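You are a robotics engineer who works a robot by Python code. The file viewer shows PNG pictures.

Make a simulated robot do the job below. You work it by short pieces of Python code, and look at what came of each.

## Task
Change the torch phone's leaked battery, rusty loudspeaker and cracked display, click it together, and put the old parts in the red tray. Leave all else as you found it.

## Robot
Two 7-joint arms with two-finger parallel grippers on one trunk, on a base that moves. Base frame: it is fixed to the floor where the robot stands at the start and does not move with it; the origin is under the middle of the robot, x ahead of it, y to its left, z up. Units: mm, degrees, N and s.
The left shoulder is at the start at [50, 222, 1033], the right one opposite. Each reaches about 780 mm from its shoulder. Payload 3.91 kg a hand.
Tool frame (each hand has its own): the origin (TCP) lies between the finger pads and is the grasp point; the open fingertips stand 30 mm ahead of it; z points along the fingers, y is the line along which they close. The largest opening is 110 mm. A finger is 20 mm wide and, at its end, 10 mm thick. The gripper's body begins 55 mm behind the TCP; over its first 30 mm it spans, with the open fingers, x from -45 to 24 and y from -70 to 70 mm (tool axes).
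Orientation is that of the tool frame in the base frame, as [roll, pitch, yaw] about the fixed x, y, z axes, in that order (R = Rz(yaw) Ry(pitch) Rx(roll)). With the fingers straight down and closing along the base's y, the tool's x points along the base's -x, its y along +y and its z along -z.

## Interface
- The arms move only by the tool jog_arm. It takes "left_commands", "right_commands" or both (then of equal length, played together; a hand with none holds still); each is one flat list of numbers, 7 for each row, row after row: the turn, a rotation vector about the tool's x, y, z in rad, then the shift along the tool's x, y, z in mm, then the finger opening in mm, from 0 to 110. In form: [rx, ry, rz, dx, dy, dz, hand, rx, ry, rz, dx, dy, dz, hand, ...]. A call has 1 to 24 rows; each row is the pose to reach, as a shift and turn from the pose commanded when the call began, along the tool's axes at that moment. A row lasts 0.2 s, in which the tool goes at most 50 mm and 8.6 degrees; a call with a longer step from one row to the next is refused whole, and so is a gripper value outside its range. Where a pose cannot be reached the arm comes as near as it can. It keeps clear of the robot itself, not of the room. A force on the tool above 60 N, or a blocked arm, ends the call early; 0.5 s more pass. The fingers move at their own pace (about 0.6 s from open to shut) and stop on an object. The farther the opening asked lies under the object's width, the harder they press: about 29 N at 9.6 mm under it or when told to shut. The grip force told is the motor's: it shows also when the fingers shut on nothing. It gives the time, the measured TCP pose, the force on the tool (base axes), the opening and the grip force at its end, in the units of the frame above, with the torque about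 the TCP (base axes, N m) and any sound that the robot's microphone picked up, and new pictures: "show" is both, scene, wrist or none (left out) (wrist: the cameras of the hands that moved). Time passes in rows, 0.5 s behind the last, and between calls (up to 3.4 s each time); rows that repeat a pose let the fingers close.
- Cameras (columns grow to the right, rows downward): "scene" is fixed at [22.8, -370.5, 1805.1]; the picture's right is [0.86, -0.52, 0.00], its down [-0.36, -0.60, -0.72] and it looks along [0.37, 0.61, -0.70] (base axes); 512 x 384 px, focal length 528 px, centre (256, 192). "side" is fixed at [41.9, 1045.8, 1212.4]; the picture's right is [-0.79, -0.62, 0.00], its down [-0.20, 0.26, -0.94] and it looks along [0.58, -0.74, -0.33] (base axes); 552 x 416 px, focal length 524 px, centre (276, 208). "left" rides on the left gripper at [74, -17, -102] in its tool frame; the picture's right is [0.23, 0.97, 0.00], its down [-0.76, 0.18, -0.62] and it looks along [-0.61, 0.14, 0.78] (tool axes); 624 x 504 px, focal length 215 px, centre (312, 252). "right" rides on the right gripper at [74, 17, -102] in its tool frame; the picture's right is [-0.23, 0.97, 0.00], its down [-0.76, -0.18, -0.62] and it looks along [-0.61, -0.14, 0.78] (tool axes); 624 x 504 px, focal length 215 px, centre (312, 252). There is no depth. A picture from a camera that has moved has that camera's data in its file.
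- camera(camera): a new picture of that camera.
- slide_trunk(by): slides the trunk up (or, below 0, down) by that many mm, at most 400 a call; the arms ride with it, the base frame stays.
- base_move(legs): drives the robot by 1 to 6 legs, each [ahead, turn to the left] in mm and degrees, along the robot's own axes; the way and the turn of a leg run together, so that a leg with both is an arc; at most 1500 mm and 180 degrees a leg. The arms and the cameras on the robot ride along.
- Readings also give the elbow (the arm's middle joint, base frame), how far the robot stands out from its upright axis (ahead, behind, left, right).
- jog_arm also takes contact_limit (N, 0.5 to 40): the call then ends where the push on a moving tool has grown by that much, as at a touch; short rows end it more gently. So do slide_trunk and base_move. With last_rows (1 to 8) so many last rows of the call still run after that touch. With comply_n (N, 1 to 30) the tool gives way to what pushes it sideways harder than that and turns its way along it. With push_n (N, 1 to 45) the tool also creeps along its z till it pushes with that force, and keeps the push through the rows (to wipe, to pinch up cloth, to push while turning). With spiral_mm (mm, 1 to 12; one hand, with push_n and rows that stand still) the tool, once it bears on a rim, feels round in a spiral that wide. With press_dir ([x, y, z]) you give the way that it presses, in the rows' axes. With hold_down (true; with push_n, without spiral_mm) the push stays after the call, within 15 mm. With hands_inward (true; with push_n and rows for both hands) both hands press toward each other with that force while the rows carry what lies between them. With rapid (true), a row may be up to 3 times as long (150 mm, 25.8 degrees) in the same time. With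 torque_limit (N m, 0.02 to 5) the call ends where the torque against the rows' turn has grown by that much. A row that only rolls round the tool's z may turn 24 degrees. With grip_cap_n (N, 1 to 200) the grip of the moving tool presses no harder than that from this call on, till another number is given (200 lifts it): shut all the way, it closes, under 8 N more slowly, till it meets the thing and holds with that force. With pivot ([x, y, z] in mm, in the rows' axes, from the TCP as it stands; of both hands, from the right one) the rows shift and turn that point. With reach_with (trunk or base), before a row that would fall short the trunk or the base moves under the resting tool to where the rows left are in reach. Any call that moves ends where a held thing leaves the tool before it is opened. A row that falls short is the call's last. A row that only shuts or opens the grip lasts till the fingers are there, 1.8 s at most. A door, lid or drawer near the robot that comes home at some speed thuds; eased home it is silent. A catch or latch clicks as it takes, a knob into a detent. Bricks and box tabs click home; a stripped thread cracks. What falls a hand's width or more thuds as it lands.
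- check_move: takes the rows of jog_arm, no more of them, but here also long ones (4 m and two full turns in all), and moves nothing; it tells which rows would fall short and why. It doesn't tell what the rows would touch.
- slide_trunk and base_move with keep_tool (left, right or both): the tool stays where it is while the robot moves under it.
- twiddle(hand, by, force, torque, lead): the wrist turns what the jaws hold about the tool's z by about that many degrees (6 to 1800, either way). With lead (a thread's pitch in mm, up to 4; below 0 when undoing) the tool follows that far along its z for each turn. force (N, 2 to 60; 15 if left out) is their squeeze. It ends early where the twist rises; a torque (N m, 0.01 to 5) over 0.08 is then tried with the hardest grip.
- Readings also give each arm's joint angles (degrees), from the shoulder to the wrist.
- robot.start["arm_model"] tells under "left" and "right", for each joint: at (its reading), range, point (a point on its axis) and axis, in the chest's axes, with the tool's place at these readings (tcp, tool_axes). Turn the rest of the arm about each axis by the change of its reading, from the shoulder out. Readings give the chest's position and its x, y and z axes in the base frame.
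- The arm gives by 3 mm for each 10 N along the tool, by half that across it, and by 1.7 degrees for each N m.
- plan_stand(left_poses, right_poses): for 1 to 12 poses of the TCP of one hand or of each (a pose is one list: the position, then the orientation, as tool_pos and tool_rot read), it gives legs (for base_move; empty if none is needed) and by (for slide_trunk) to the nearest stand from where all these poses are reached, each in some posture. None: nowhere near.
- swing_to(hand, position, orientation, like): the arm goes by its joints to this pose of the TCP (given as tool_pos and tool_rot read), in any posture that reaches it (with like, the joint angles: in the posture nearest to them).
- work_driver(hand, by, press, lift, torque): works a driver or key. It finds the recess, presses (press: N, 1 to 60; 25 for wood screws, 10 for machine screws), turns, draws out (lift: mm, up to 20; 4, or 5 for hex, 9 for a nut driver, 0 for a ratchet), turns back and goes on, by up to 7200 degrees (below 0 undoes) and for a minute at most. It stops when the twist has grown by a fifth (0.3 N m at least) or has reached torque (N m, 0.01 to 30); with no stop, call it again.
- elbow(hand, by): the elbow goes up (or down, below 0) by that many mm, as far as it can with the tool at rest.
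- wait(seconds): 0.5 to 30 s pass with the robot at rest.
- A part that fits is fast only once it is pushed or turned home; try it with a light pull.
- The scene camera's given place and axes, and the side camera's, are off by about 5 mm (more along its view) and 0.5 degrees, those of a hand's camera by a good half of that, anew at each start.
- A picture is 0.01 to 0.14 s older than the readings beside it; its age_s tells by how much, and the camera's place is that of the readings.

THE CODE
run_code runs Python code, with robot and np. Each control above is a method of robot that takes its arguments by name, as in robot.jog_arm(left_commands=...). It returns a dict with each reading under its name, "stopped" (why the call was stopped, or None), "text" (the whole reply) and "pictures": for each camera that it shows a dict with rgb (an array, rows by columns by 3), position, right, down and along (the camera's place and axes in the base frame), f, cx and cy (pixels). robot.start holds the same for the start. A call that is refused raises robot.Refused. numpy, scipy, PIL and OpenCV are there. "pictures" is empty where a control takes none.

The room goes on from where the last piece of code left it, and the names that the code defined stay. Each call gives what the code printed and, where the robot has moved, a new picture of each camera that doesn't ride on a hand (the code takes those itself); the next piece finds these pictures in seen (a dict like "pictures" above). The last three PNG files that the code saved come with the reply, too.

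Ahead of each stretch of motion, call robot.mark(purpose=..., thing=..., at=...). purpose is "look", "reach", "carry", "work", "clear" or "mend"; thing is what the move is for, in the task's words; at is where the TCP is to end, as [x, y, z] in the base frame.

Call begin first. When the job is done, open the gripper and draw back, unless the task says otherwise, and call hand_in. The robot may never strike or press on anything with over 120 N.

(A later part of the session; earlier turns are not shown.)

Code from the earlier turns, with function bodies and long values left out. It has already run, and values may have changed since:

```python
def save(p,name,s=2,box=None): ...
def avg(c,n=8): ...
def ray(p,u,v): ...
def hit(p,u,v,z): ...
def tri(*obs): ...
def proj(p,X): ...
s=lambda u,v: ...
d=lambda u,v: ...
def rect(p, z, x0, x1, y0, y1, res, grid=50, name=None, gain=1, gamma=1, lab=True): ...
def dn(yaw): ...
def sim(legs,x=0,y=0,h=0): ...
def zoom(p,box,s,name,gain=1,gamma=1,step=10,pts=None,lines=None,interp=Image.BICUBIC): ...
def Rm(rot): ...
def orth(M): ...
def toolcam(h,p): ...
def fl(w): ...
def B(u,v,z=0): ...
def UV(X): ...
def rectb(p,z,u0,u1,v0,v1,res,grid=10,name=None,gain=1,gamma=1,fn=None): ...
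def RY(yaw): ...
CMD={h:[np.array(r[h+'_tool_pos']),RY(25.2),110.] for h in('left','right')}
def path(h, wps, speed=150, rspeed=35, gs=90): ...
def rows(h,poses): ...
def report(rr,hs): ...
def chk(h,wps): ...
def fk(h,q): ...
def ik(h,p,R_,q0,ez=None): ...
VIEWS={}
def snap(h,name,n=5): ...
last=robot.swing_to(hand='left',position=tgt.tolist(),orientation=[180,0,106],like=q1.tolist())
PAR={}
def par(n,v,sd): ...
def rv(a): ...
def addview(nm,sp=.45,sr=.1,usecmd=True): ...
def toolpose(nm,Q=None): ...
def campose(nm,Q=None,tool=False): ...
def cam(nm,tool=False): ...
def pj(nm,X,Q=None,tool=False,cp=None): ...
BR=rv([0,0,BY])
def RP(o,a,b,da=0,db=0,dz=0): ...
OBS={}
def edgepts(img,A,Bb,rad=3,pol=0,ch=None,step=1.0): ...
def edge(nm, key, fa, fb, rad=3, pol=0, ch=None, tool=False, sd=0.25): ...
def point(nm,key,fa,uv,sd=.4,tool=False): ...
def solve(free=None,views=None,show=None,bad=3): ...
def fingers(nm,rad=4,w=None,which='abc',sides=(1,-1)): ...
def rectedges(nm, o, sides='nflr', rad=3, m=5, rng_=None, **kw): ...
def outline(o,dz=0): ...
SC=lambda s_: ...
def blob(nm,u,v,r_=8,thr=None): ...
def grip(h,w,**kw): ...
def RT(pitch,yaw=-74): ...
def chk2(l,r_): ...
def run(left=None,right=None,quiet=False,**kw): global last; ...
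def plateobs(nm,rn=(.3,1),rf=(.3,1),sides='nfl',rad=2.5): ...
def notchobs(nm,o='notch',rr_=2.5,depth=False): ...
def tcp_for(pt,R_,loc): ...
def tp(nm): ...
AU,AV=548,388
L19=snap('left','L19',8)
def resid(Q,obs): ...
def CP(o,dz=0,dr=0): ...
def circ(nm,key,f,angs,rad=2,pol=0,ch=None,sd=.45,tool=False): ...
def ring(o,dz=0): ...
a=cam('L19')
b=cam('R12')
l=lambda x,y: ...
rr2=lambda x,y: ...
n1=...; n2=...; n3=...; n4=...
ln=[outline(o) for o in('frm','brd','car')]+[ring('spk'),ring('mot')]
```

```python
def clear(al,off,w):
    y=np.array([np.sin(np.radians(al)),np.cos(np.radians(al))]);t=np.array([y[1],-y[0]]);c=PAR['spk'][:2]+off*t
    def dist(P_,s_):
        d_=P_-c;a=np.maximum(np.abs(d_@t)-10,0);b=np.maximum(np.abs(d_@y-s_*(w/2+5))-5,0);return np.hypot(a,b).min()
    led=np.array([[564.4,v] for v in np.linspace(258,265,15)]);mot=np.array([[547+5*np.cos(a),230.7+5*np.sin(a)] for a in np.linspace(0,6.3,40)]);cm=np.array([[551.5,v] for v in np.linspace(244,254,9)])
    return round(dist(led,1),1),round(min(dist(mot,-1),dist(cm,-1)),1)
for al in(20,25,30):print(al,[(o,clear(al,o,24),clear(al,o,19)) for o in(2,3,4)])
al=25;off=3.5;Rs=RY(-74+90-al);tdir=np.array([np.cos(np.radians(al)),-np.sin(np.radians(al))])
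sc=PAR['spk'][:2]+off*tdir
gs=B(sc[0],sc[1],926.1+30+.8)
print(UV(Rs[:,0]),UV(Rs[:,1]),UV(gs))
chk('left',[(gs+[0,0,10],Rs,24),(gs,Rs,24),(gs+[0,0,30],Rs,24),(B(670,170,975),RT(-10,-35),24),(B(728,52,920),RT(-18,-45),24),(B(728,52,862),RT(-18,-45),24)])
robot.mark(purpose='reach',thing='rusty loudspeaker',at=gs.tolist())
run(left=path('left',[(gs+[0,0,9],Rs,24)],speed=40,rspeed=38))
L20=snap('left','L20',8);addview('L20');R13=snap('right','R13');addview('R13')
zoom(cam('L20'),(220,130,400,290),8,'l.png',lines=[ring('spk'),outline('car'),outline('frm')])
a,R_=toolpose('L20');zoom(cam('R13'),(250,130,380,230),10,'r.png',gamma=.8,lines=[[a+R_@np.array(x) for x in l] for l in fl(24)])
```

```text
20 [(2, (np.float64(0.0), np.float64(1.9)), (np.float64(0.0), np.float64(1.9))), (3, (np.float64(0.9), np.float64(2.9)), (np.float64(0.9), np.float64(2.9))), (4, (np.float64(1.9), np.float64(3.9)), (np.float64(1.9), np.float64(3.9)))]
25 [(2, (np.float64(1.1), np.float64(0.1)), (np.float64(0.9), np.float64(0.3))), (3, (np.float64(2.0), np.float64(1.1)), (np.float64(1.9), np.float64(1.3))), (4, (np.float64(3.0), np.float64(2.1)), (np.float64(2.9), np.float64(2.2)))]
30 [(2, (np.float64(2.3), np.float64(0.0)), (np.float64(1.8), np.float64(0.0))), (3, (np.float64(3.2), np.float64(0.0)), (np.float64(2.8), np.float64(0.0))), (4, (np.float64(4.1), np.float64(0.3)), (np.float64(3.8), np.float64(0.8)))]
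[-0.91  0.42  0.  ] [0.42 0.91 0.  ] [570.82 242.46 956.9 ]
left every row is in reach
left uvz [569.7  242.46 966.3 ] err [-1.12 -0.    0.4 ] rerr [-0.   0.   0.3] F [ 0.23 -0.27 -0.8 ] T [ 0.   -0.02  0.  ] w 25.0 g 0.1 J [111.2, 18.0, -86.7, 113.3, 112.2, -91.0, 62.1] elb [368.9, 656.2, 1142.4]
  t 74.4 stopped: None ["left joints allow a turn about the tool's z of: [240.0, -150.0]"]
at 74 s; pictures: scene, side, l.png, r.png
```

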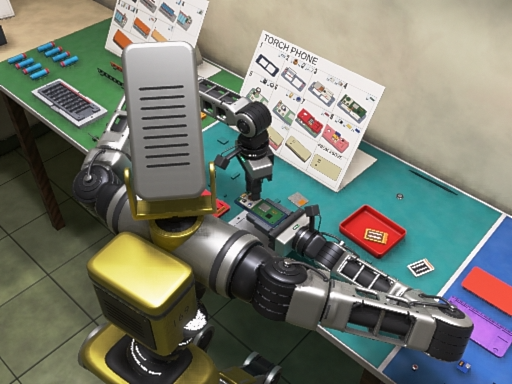

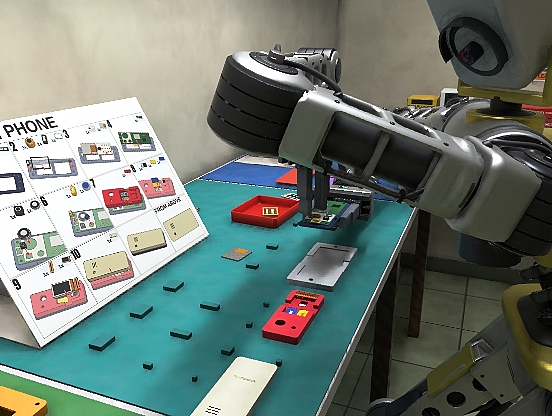

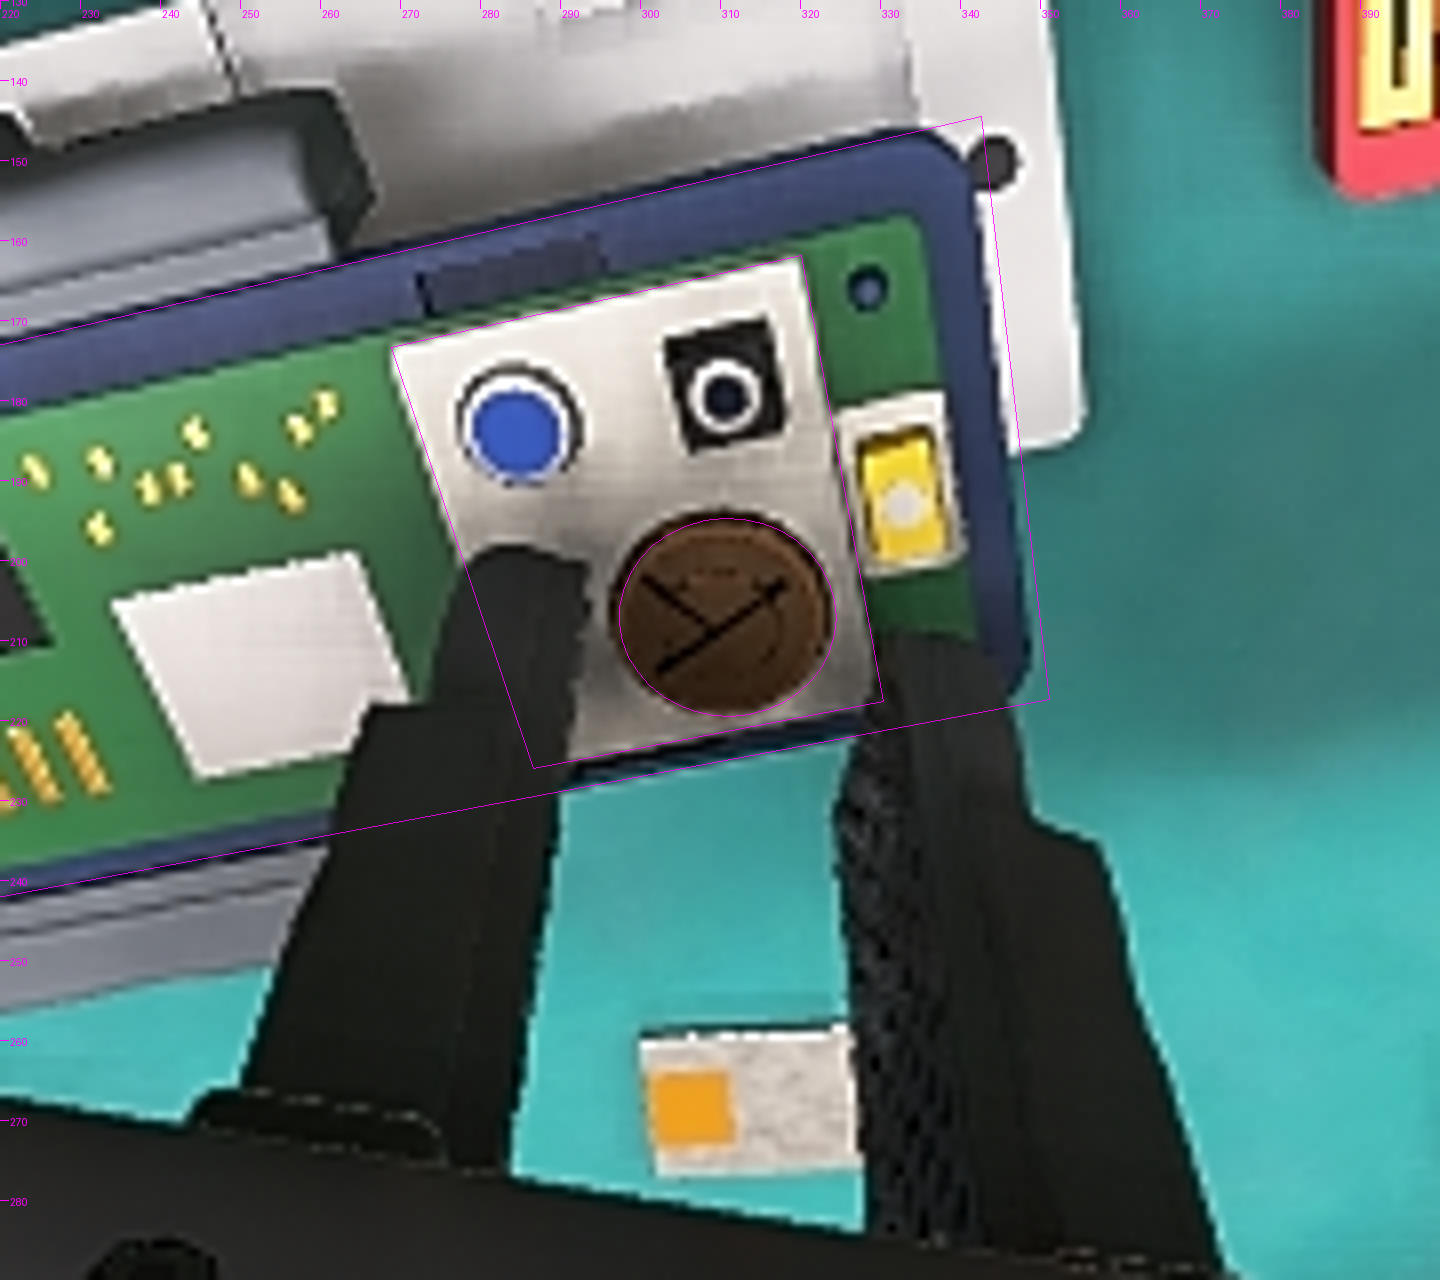

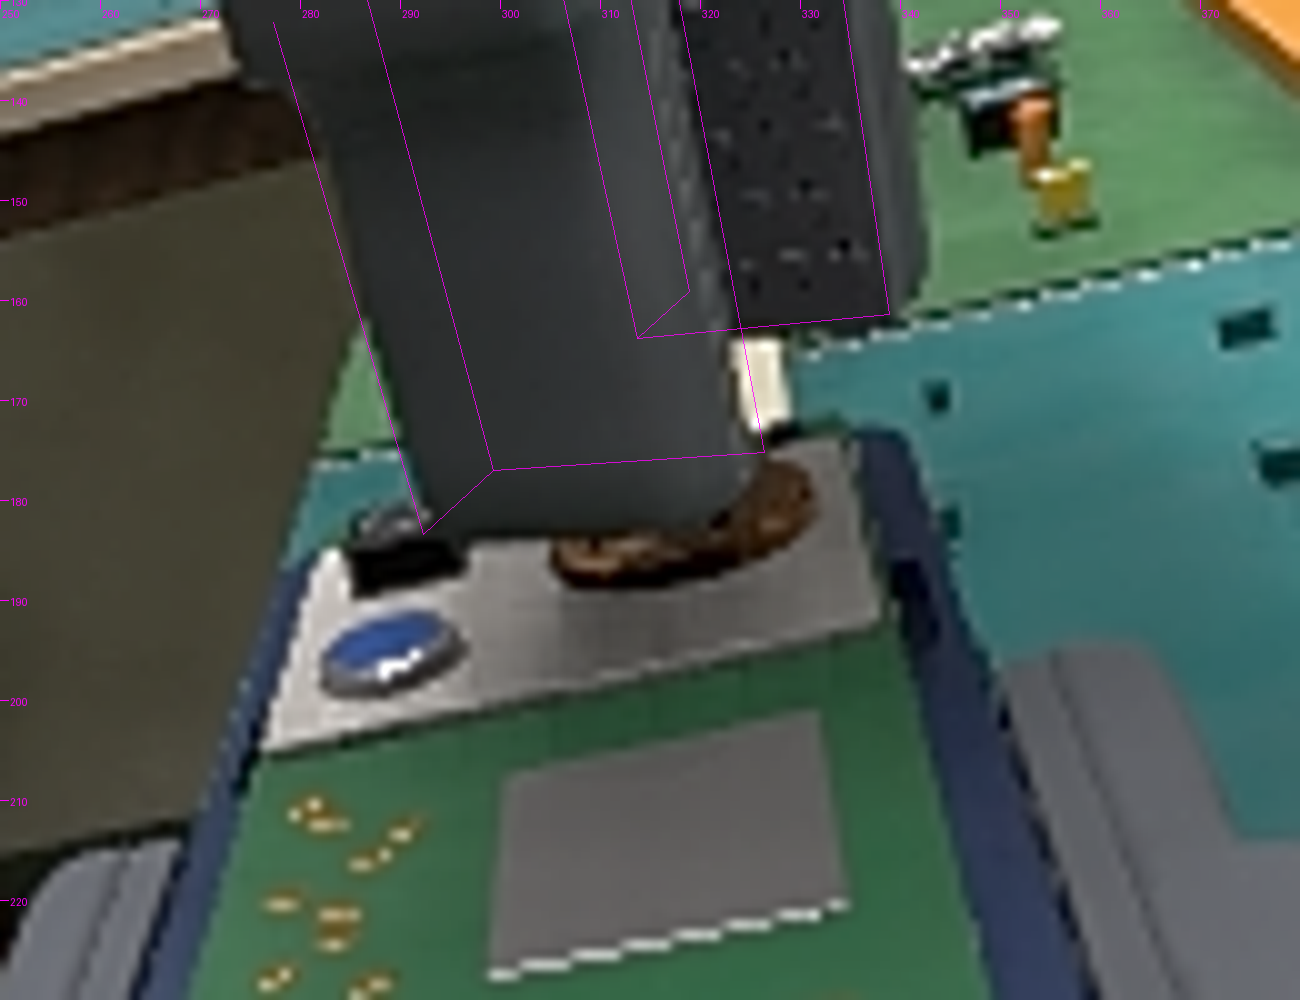

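```python
OBS.pop(('L19','fb-1'),None);OBS.pop(('L19','frml'),None);OBS.pop(('R12','spk'),None)
for it in range(2):
    rectedges('L20','car','nflr',rad=1.5,m=1.5,rng_={'l':(-1,-.5),'r':(-1,0),'f':(-.6,.8)},ch=[1,0,0])
    circ('L20','spk',CP('spk'),np.arange(-100,50,15),1.5,ch=[0,0,1]);circ('L20','spkb',CP('spk',lambda Q:Q['car'][2]-Q['spk'][2]),np.arange(90,230,15),1.5,ch=[0,0,1])
    rectedges('L20','brd','nfl',rad=1.5,m=2,rng_={'n':(-.5,.1),'f':(-.3,0),'l':(-1,-.45)},ch=[0,1,-1])
    rectedges('L20','frm','lf',rad=2,m=7,rng_={'f':(.4,.6)})
    rectedges('L20','plate','l',rad=2);rectedges('L20','disp','f',rad=2,rng_={'f':(-.9,.5)})
    solve(show=['frm','brd','car','spk','mot','m_left'] if it else [])
a,R_=tp('L20');print('spk in tool',R_.T@(B(*PAR['spk'][:3])-a))
```

```text
rms 0.48 n 221 []
rms 0.48 n 221 []
  m_left [-0.36  1.86 -3.06  0.04  0.17  0.31] +- [0.23 0.21 0.23 0.07 0.09 0.06]
  frm [559.31 208.52 921.64   0.12  26.87  62.92] +- [0.27 1.42 0.44 0.28 0.14 1.42]
  brd [559.43 209.01 924.51   0.08  21.95  57.48] +- [0.19 0.25 0.37 0.13 0.09 0.23]
  car [559.42 238.94 926.29   0.09  20.92  17.44] +- [0.19 0.2  0.3  0.22 0.08 0.08]
  spk [567.82 243.58 927.45  10.09] +- [0.21 0.21 0.51 0.1 ]
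  mot [547.05 230.4  928.06   4.73] +- [0.28 0.5  0.34 0.22]
L20 true [570.56 242.73 965.83] true-cmd [-0.27  0.27 -0.07] rot [ 0.01 -0.02  0.18]
spk in tool [ 2.85 -0.39 38.38]
at 74 s; pictures: none, as the robot has not moved
```

```python
gs2=gs+Rs@np.array([-.7,-.35,0])
run(left=path('left',[(gs2+[0,0,3],None,None),(gs2-[0,0,3],None,None)],speed=6),contact_limit=1.5)
print(UV(CMD['left'][0]));report(last,['right'])
L21=snap('left','L21');addview('L21');R14=snap('right','R14');addview('R14')
zoom(L21,(250,150,380,260),10,'l.png',gamma=.7);zoom(R14,(260,140,360,220),12,'r.png',gamma=.7)
```

```text
left uvz [571.55 242.03 956.  ] err [ 0.24  0.19 -0.5 ] rerr [ 0.14 -0.18  0.1 ] F [ 0.22 -0.69  0.2 ] T [ 0.02  0.02 -0.03] w 25.0 g 0.0 J [110.2, 17.8, -87.5, 113.8, 111.0, -90.2, 62.3] elb [371.2, 656.3, 1136.3]
  t 76.9 stopped: stopped in row 10 (left hand): the force on the tool changed by as much as was asked; the commanded pose now lies on the row's line, as far along as the tool got ["left joints allow a turn about the tool's z of: [240.0, -150.0]", "stopped in row 10 (left hand): the force on the tool changed by as much as was asked; the commanded pose now lies on the row's line, as far along as the tool got"]
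[571.31 241.85 956.5 ]
right uvz [558.79 189.52 911.9 ] err [-0.51 -0.48 -1.  ] rerr [-0.03 -0.1   0.1 ] F [ 0.1  -0.03  0.1 ] T [0.01 0.03 0.04] w 53.6 g 28.9 J [67.8, 69.2, -99.6, 139.1, 33.2, 14.9, -152.8] elb [563.0, -126.3, 987.5]
  t 76.9 stopped: stopped in row 10 (left hand): the force on the tool changed by as much as was asked; the commanded pose now lies on the row's line, as far along as the tool got ["left joints allow a turn about the tool's z of: [240.0, -150.0]", "stopped in row 10 (left hand): the force on the tool changed by as much as was asked; the commanded pose now lies on the row's line, as far along as the tool got"]
at 77 s; pictures: scene, side, l.png, r.png
```

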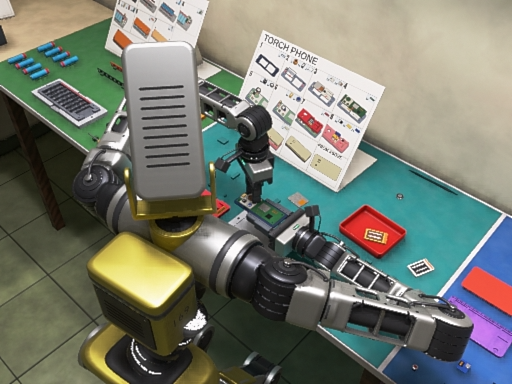

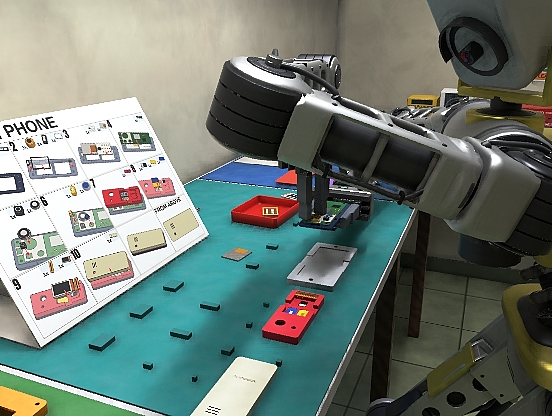

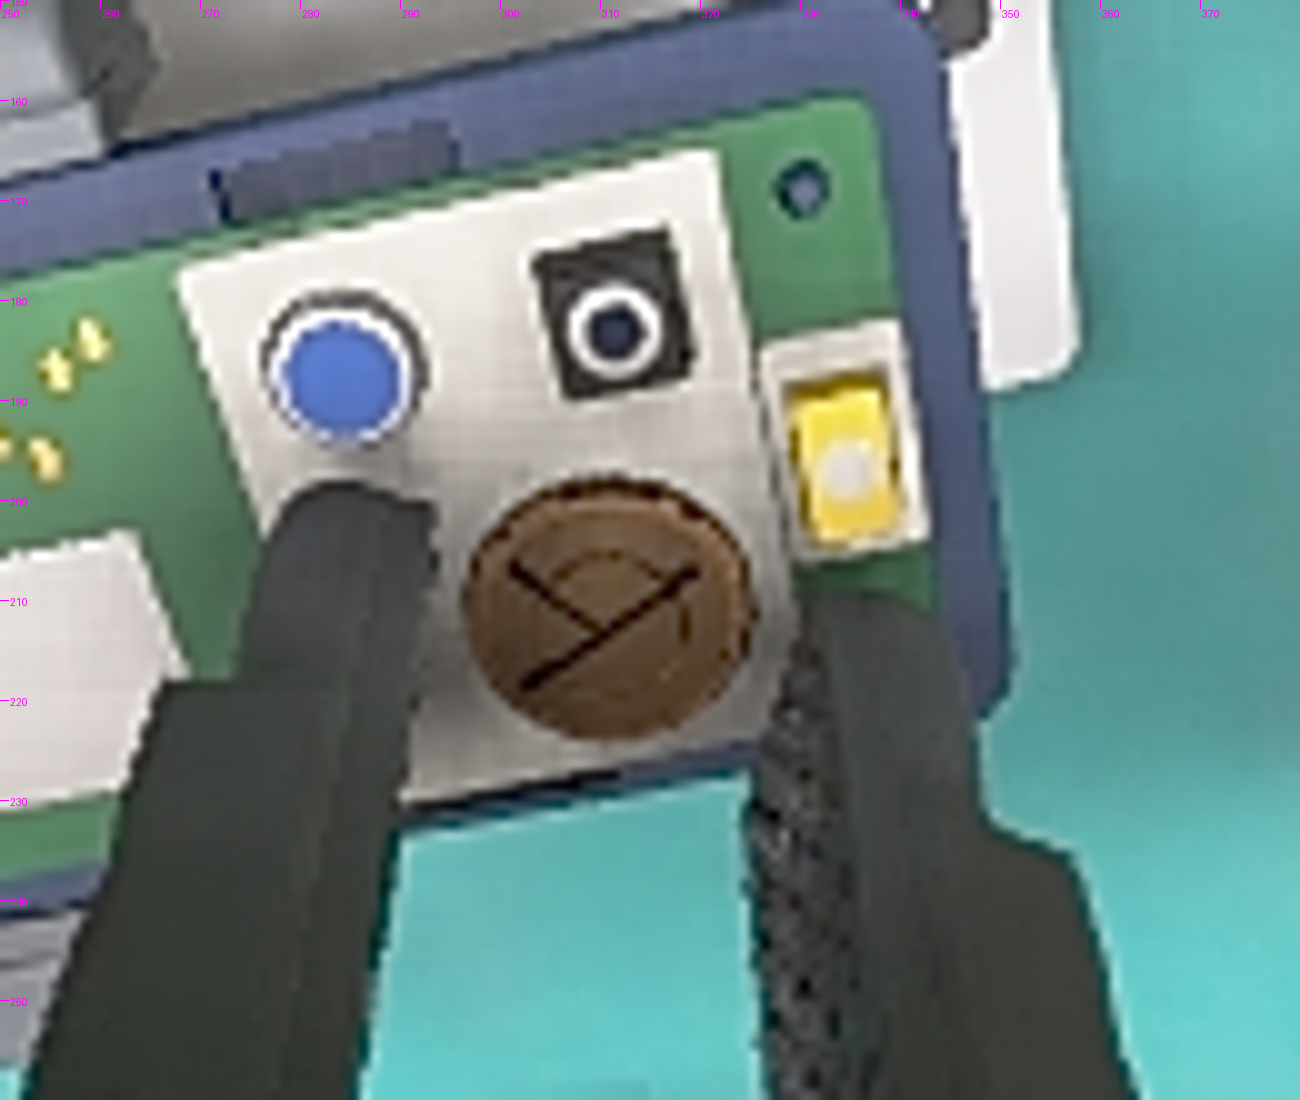

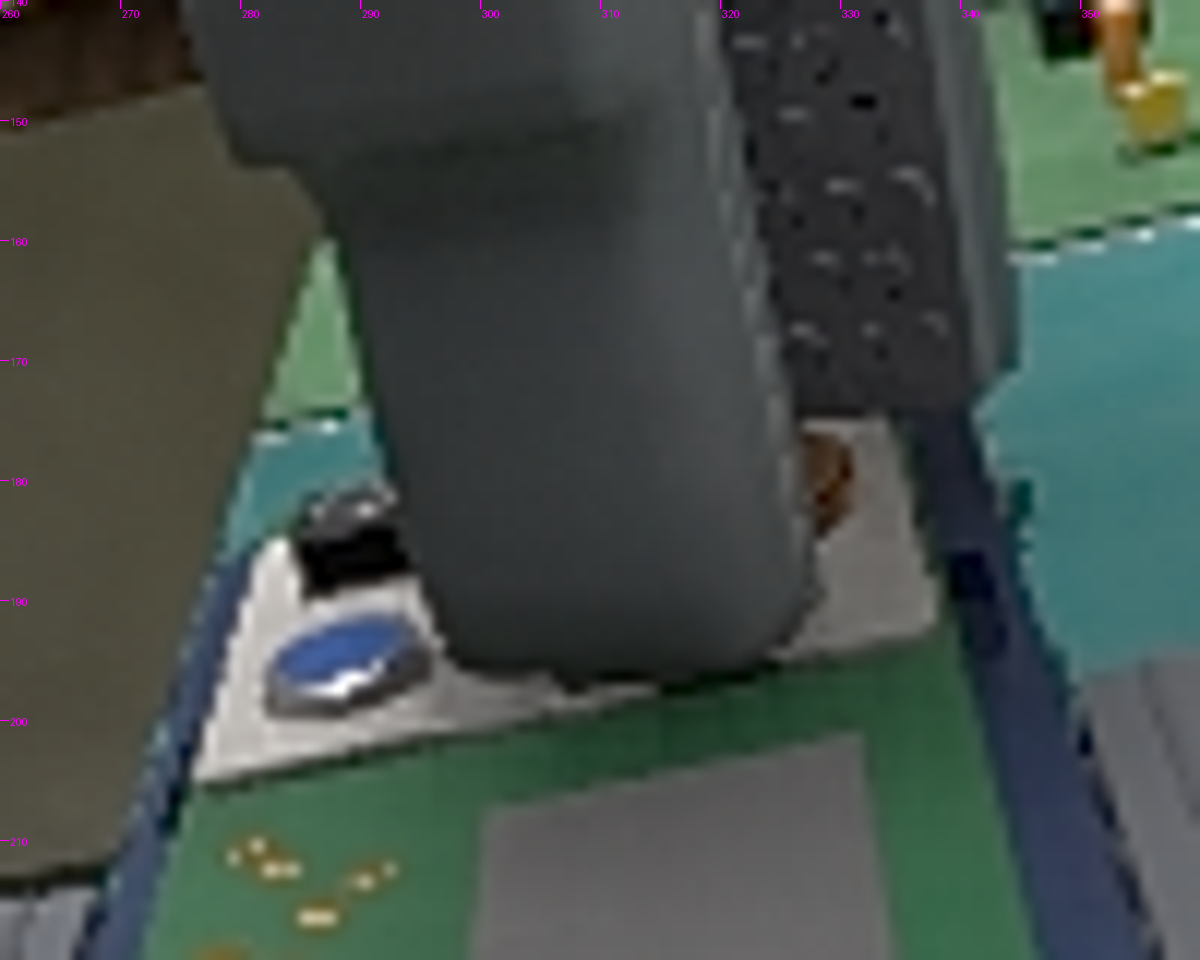

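```python
grip('left',9)
L22=snap('left','L22');addview('L22')
if 17<last['left_gripper_width']<22:
    p0=CMD['left'][0].copy()
    robot.mark(purpose='work',thing='rusty loudspeaker',at=(p0+[0,0,12]).tolist())
    run(left=path('left',[(p0+[0,0,12],None,None)],speed=8),contact_limit=15)
L23=snap('left','L23');addview('L23');R15=snap('right','R15');addview('R15')
zoom(L23,(250,150,380,260),10,'l.png',gamma=.7);zoom(R15,(260,140,360,220),12,'r.png',gamma=.7)
```

```text
left uvz [571.58 242.13 956.  ] err [ 0.27  0.28 -0.5 ] rerr [ 0.14 -0.18  0.1 ] F [0.69 0.22 0.  ] T [-0.01  0.03 -0.01] w 18.4 g 25.9 J [110.2, 17.8, -87.5, 113.8, 111.0, -90.2, 62.3] elb [371.2, 656.3, 1136.3]
  t 77.6 stopped: None ["left joints allow a turn about the tool's z of: [240.0, -150.0]"]
left uvz [571.93 241.51 967.5 ] err [ 0.62 -0.34 -1.  ] rerr [ 0.18 -0.08  0.1 ] F [-0.69 -0.22  0.7 ] T [ 0.03 -0.01  0.  ] w 18.4 g 25.7 J [111.2, 17.8, -86.2, 112.9, 112.5, -91.5, 61.9] elb [371.8, 655.2, 1142.0]
  t 79.8 stopped: None ["left joints allow a turn about the tool's z of: [240.0, -150.0]"]
at 80 s; pictures: scene, side, l.png, r.png
```

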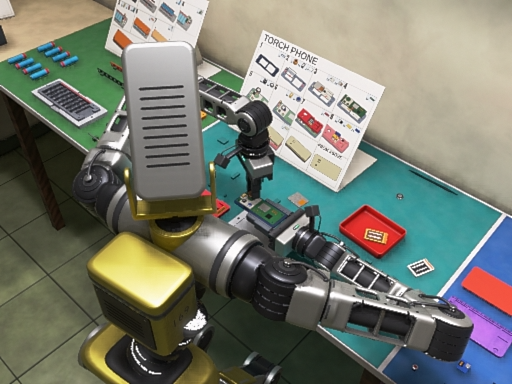

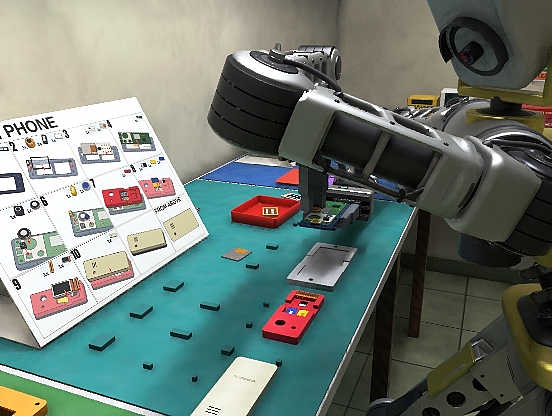

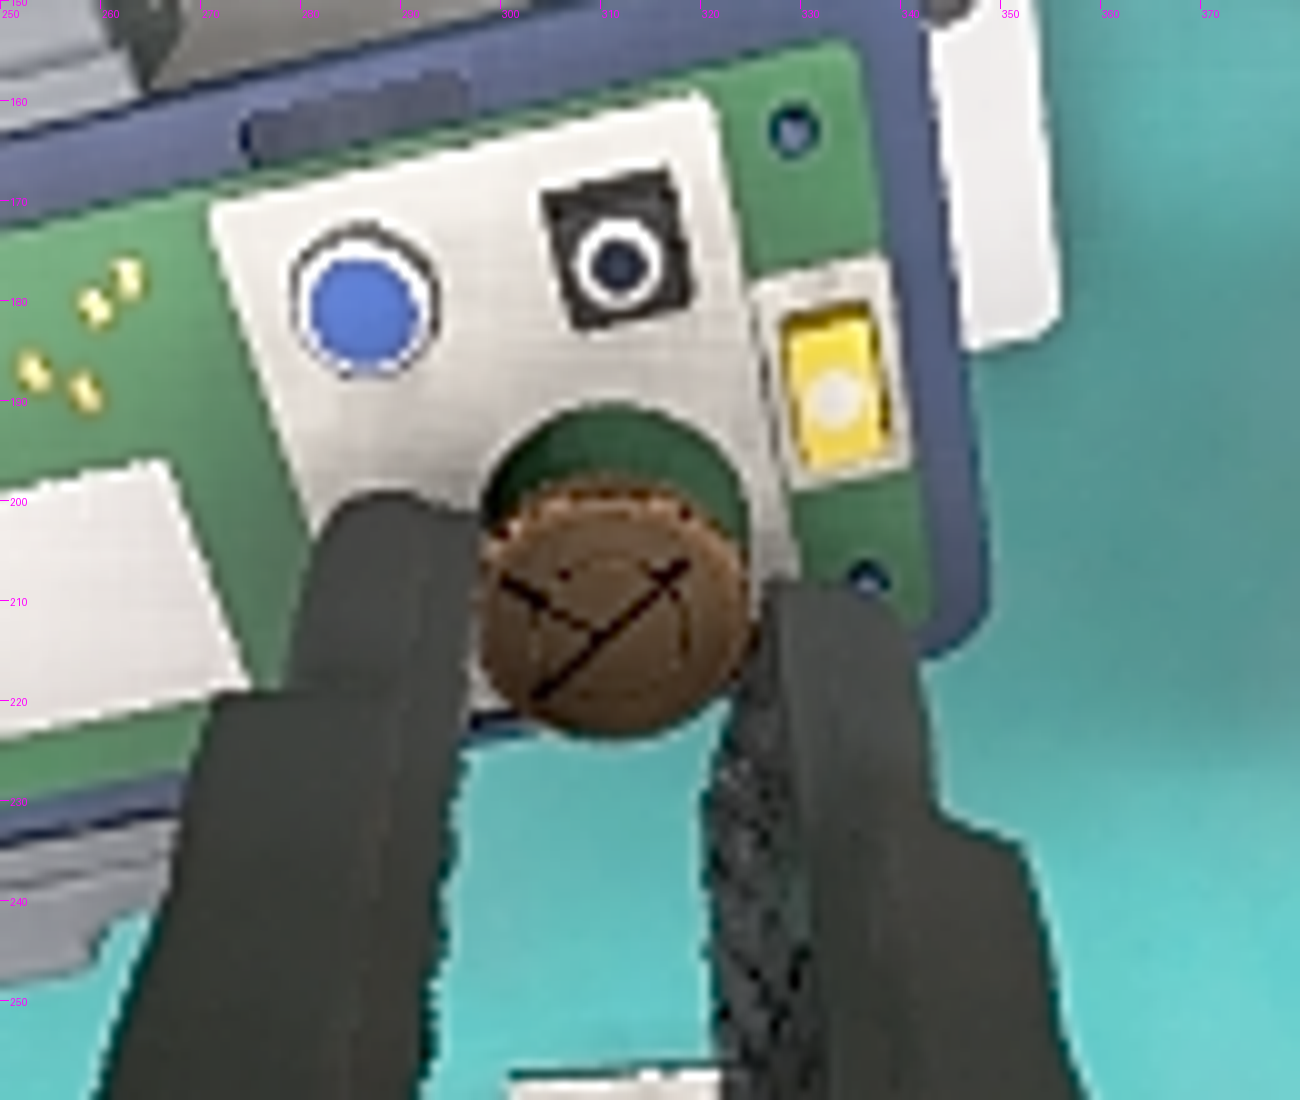

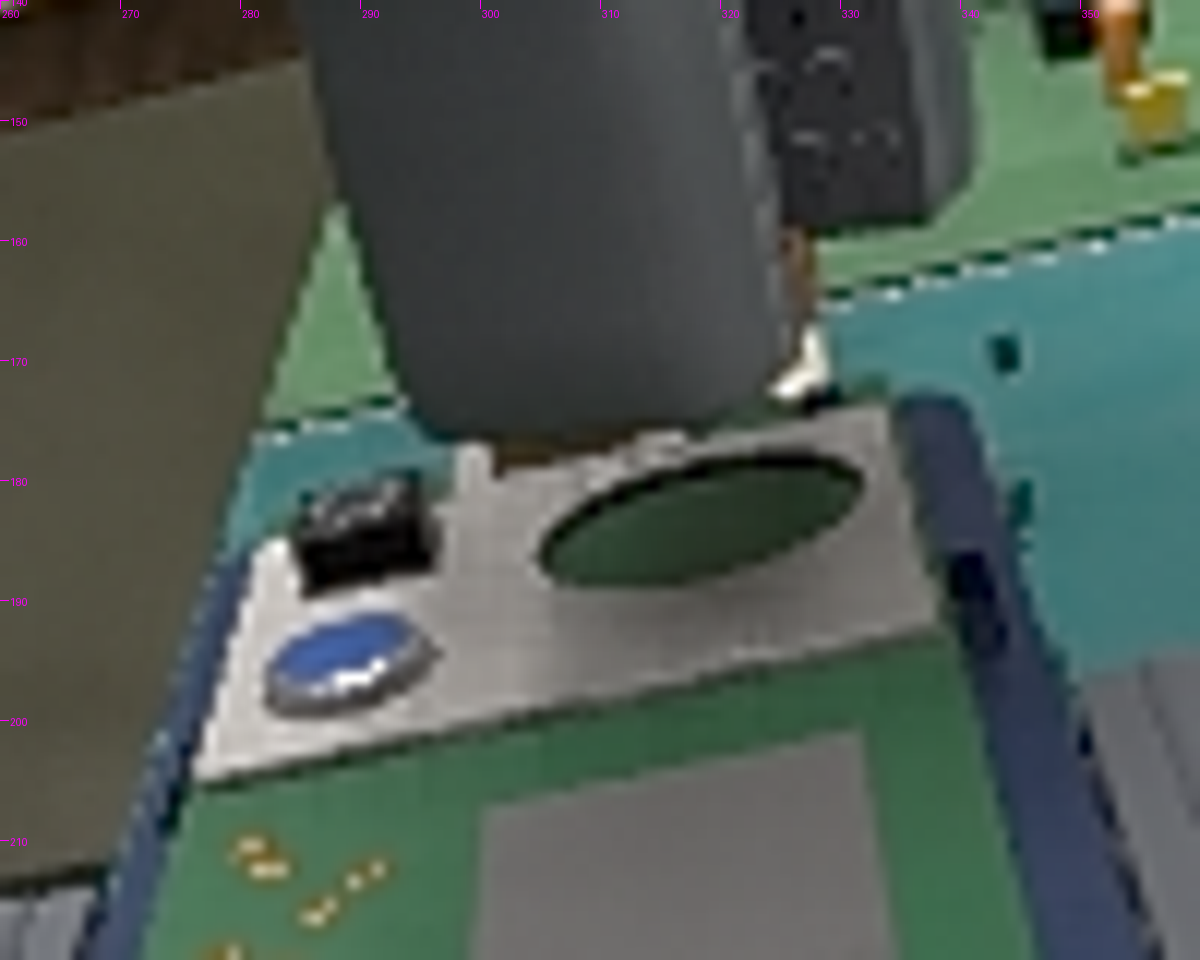

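```python
R_=RT(-18,-45);t=tcp_for(B(736,39,826.3+3.0),R_,[3,0,31.3])
robot.mark(purpose='carry',thing='rusty loudspeaker to the red tray',at=t.tolist())
wp=[(CMD['left'][0]+[0,0,10],None,None),(B(665,185,975),RT(-9,-32),None),(B(722,75,925),R_,None),(t+[0,0,35],R_,None),(t+[0,0,6],R_,None)]
chk('left',[(a,CMD['left'][1] if b is None else b,9) for a,b,_ in wp]+[(t,R_,9)])
run(left=path('left',wp,speed=130))
if not last['stopped']:
    run(left=path('left',[(t-[0,0,4],None,None)],speed=9),contact_limit=1.5)
L24=snap('left','L24');save(L24,'l.png',2)
R16=snap('right','R16',8);addview('R16')
```

```text
left every row is in reach
left uvz [733.07  44.88 867.  ] err [ 0.37 -0.09  1.  ] rerr [ 0.05 -0.08 -0.07] F [ 0.25  0.14 -0.2 ] T [ 0.01 -0.    0.03] w 18.4 g 26.3 J [93.0, -17.0, -91.7, 59.4, 91.8, -71.4, 6.2] elb [454.8, 497.5, 1048.3]
  t 83.2 stopped: None ["left joints allow a turn about the tool's z of: [170.0, -160.0]"]
left uvz [732.79  43.92 860.2 ] err [ 0.1  -1.05 -0.5 ] rerr [-0.   0.  -0.2] F [ 0.37 -0.52 -0.4 ] T [-0.    0.03  0.02] w 18.4 g 26.5 J [92.3, -17.0, -92.0, 59.3, 91.3, -71.0, 6.1] elb [454.1, 498.8, 1046.9]
  t 84.8 stopped: stopped in row 6 (left hand): the force on the tool changed by as much as was asked; the commanded pose now lies on the row's line, as far along as the tool got ["left joints allow a turn about the tool's z of: [170.0, -160.0]", "stopped in row 6 (left hand): the force on the tool changed by as much as was asked; the commanded pose now lies on the row's line, as far along as the tool got"]
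at 85 s; pictures: scene, side, l.png
```

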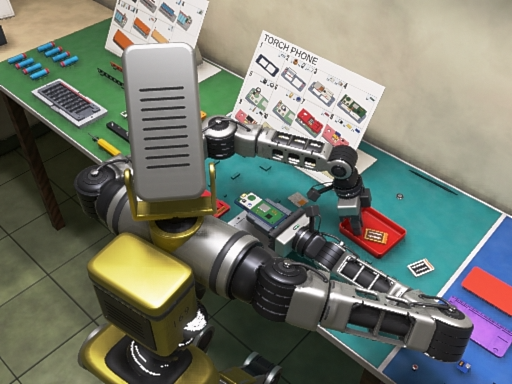

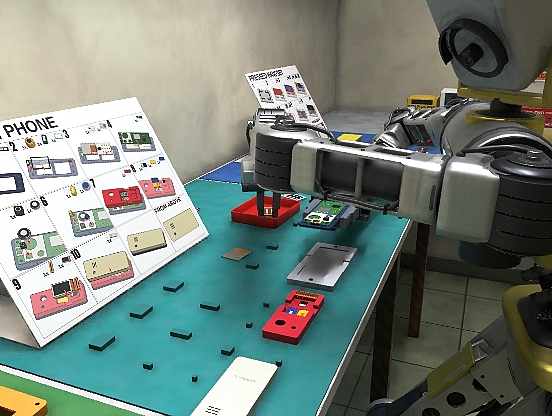

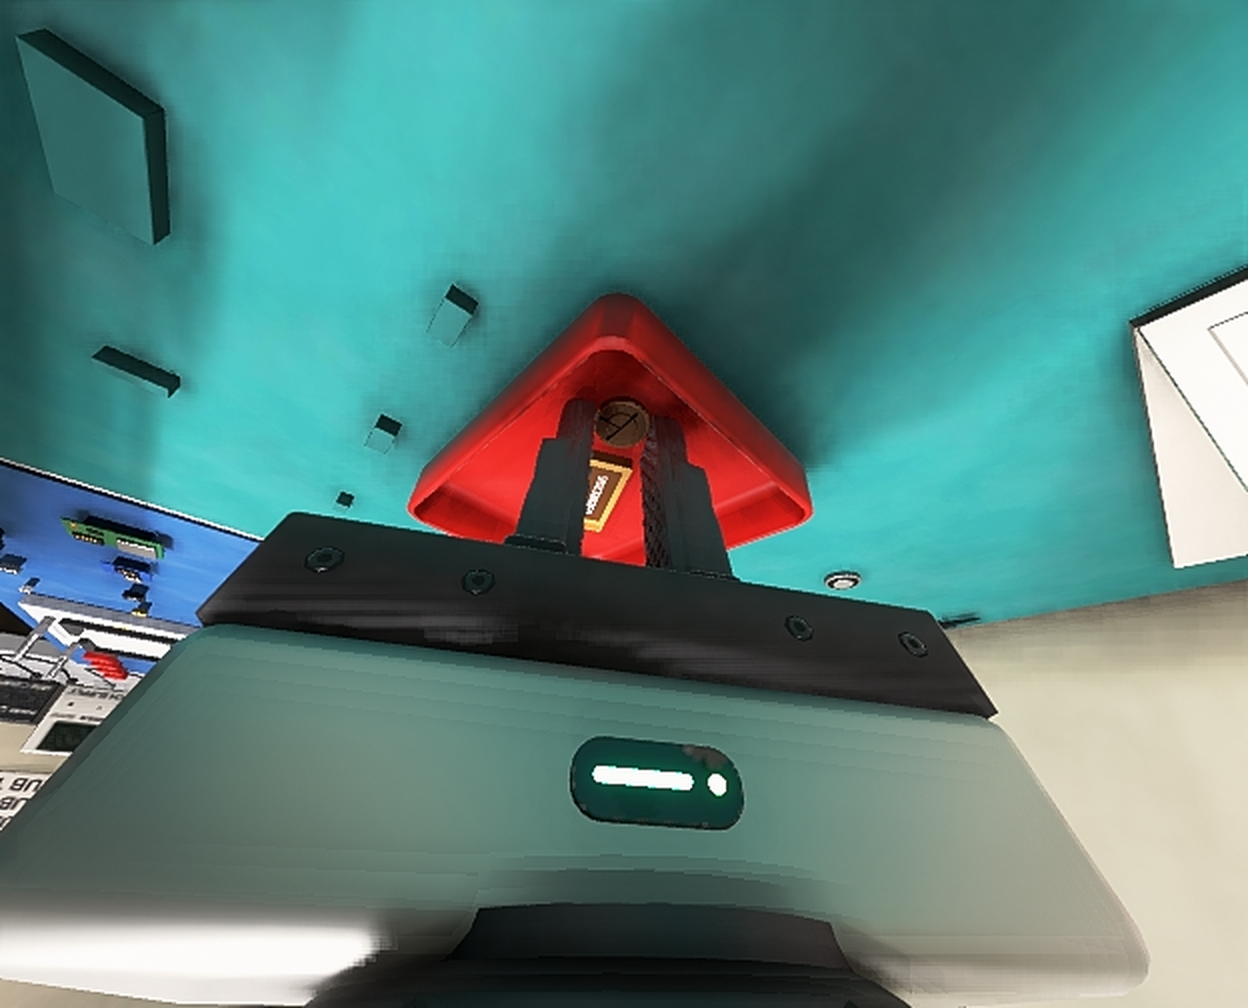

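```python
robot.mark(purpose='clear',thing='rusty loudspeaker',at=(t+[0,0,35]).tolist())
grip('left',25,quiet=True)
BV=232
robot.mark(purpose='reach',thing='main board',at=B(559.3,BV,952.7).tolist())
wp=[(t+[0,0,35],None,25),(B(722,75,927),None,30),(B(660,195,985),RT(-8,-62),44),(B(570,BV,982),RT(0),50),(B(559.3,BV,966),RT(0),50)]
run(left=path('left',wp,speed=140))
L25=snap('left','L25',8);addview('L25')
for it in range(2):
    plateobs('L25',(.4,1),(.7,1),rad=2)
    rectedges('L25','car','nflr',rad=1.5,m=1.5,rng_={'l':(.45,1)},ch=[1,0,0]);edge('L25','carl2',RP('car',-.9,1),RP('car',-.45,1),1.5,ch=[1,0,0])
    rectedges('L25','brd','nf',rad=1.5,m=2,rng_={'n':(-.3,.1),'f':(-.3,.1)},ch=[0,1,-1])
    rectedges('L25','frm','nf',rad=2,m=7,rng_={'n':(.5,1),'f':(.5,1)})
    solve(free=['v_L25','m_left','car','brd','frm','v_L19','v_L20','v_R12'],show=['car','brd','frm'] if it else [])
tp('L25');zoom(cam('L25'),(240,120,390,290),8,'l.png',lines=[outline('car'),outline('brd'),outline('frm')])
rectb(cam('L25'),829,560,800,330,580,.2,10,'l2.png')
```

```text
left uvz [558.87 232.98 968.  ] err [-0.43  0.98  2.  ] rerr [-0.3  0.1 -0. ] F [ 0.16 -0.15  0.2 ] T [-0.02 -0.   -0.01] w 49.4 g 0.0 J [106.3, 15.8, -80.4, 114.1, 110.1, -95.7, 1.6] elb [382.3, 650.2, 1117.5]
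  t 89.0 stopped: None ["left joints allow a turn about the tool's z of: [170.0, -210.0]"]
rms 0.47 n 234 []
rms 0.47 n 234 []
  car [559.39 238.96 926.27   0.1   20.9   17.41] +- [0.08 0.09 0.13 0.17 0.06 0.06]
  brd [559.4  209.02 924.51   0.07  21.94  57.47] +- [0.09 0.18 0.24 0.11 0.07 0.2 ]
  frm [559.27 208.51 921.74   0.03  26.81  62.91] +- [0.2  1.42 0.32 0.25 0.1  1.42]
L25 true [559.14 232.5  967.24] true-cmd [-0.16  0.5   1.24] rot [-0.15  0.08  0.06]
at 89 s; pictures: scene, side, l.png, l2.png
```

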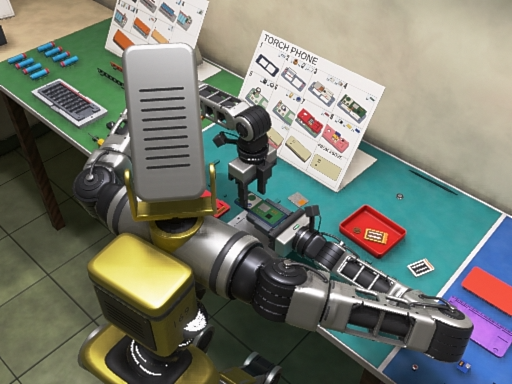

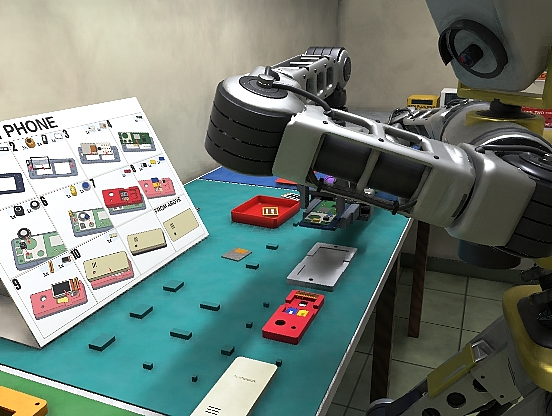

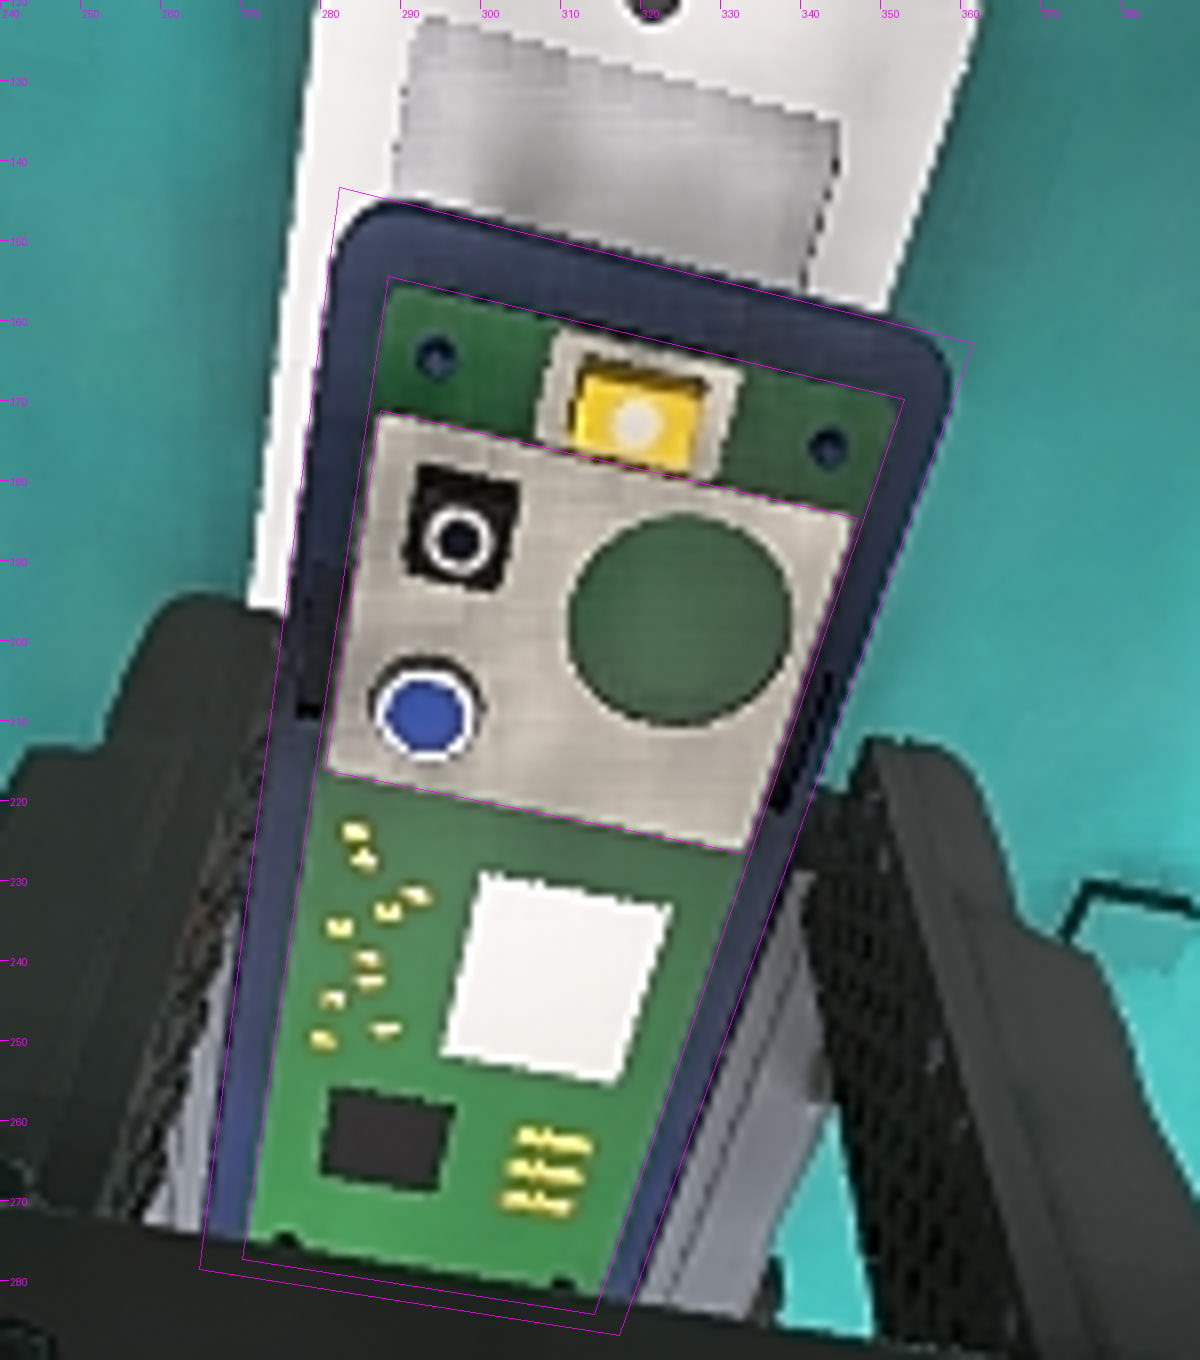

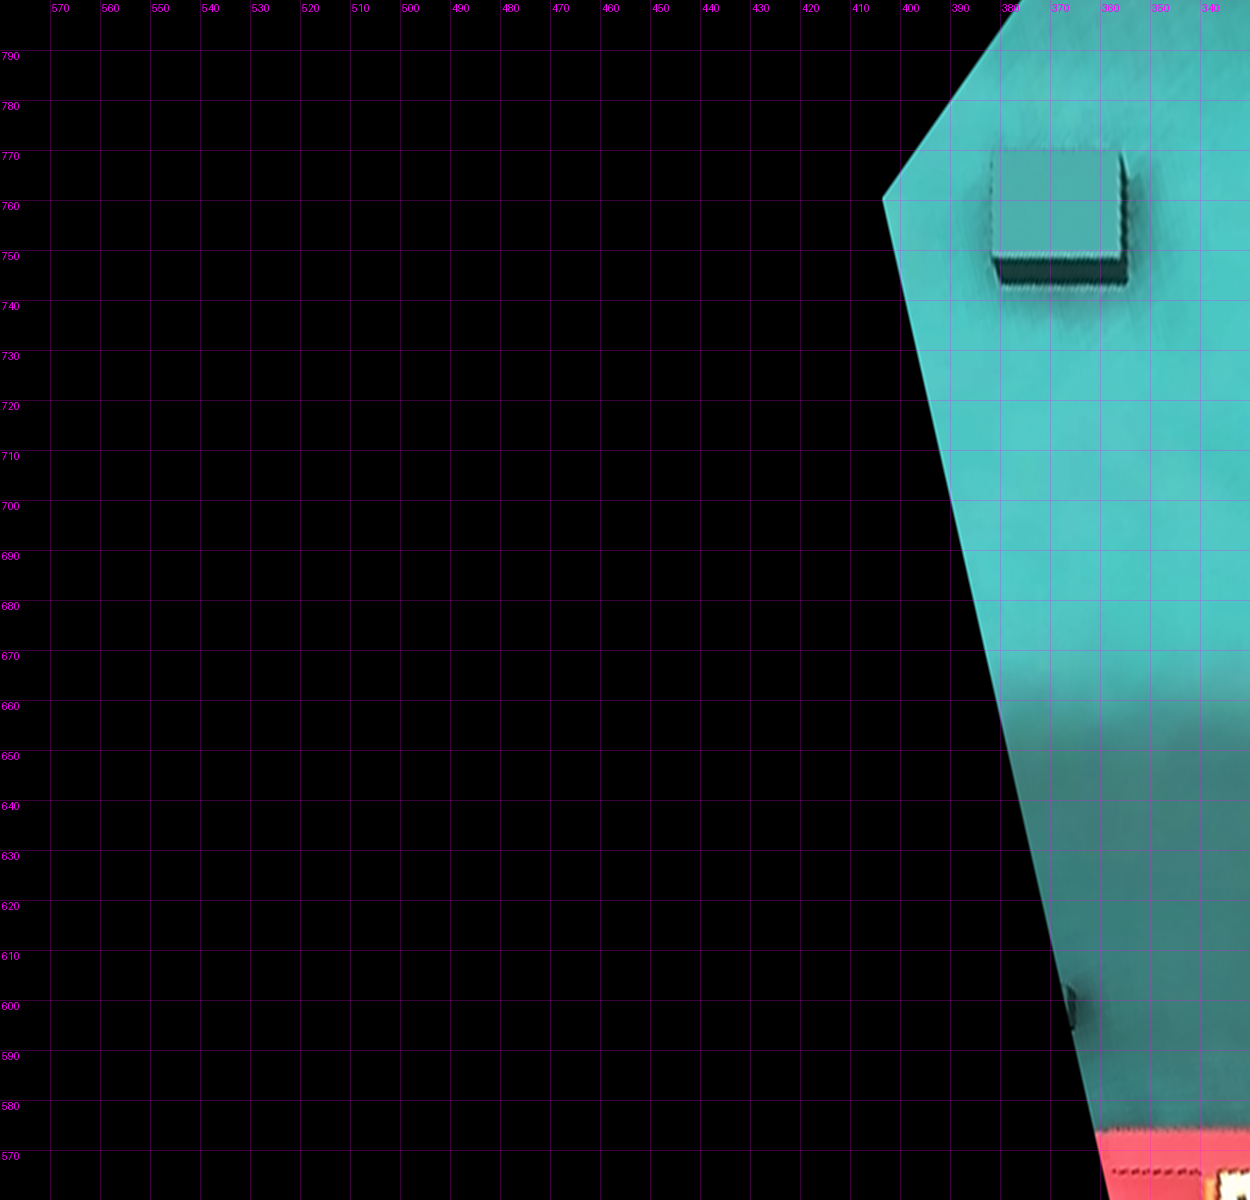

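```python
def recal(h,nm):
    a,R_=toolpose(nm);CMD[h][0]=CMD[h][0]+a-VIEWS[nm]['cmd'][0]
recal('left','L25')
gb=B(559.4,232,952.3)
run(left=path('left',[(gb,None,None)],speed=12),contact_limit=2)
if not last['stopped']:
    grip('left',33)
    L26=snap('left','L26');addview('L26');R17=snap('right','R17');addview('R17')
    if 41<last['left_gripper_width']<45:
        robot.mark(purpose='work',thing='main board',at=(gb+[0,0,12]).tolist())
        run(left=path('left',[(gb+[0,0,12],None,None)],speed=5),contact_limit=15)
L27=snap('left','L27');addview('L27');R18=snap('right','R18');addview('R18')
zoom(L27,(240,120,390,290),8,'l.png',gamma=.8);zoom(R18,(210,130,400,310),7,'r.png',gamma=.7)
```

```text
left uvz [559.77 231.78 951.6 ] err [ 0.37 -0.22 -0.7 ] rerr [-0.4  0.1 -0. ] F [-0.18 -0.26  1.3 ] T [0.01 0.05 0.01] w 49.3 g 0.3 J [104.7, 15.8, -81.9, 115.0, 108.1, -94.5, 1.9] elb [383.7, 651.6, 1111.0]
  t 90.9 stopped: None ["left joints allow a turn about the tool's z of: [170.0, -210.0]"]
left uvz [559.68 231.81 951.7 ] err [ 0.28 -0.19 -0.6 ] rerr [-0.3  0.2 -0. ] F [-0.18 -0.26  0.8 ] T [-0.02 -0.    0.02] w 42.9 g 29.1 J [104.7, 15.8, -81.9, 115.0, 108.1, -94.5, 1.9] elb [383.7, 651.6, 1111.0]
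  t 91.6 stopped: None ["left joints allow a turn about the tool's z of: [170.0, -210.0]"]
left uvz [559.11 232.39 963.1 ] err [-0.29  0.39 -1.2 ] rerr [-0.4  0.1 -0. ] F [ 0.36 -0.21 -0.2 ] T [-0.03 -0.    0.01] w 42.9 g 29.0 J [105.7, 15.7, -80.6, 114.2, 109.5, -95.6, 1.7] elb [381.2, 651.0, 1118.9]
  t 94.7 stopped: None ["left joints allow a turn about the tool's z of: [170.0, -210.0]"]
at 95 s; pictures: scene, side, l.png, r.png
```

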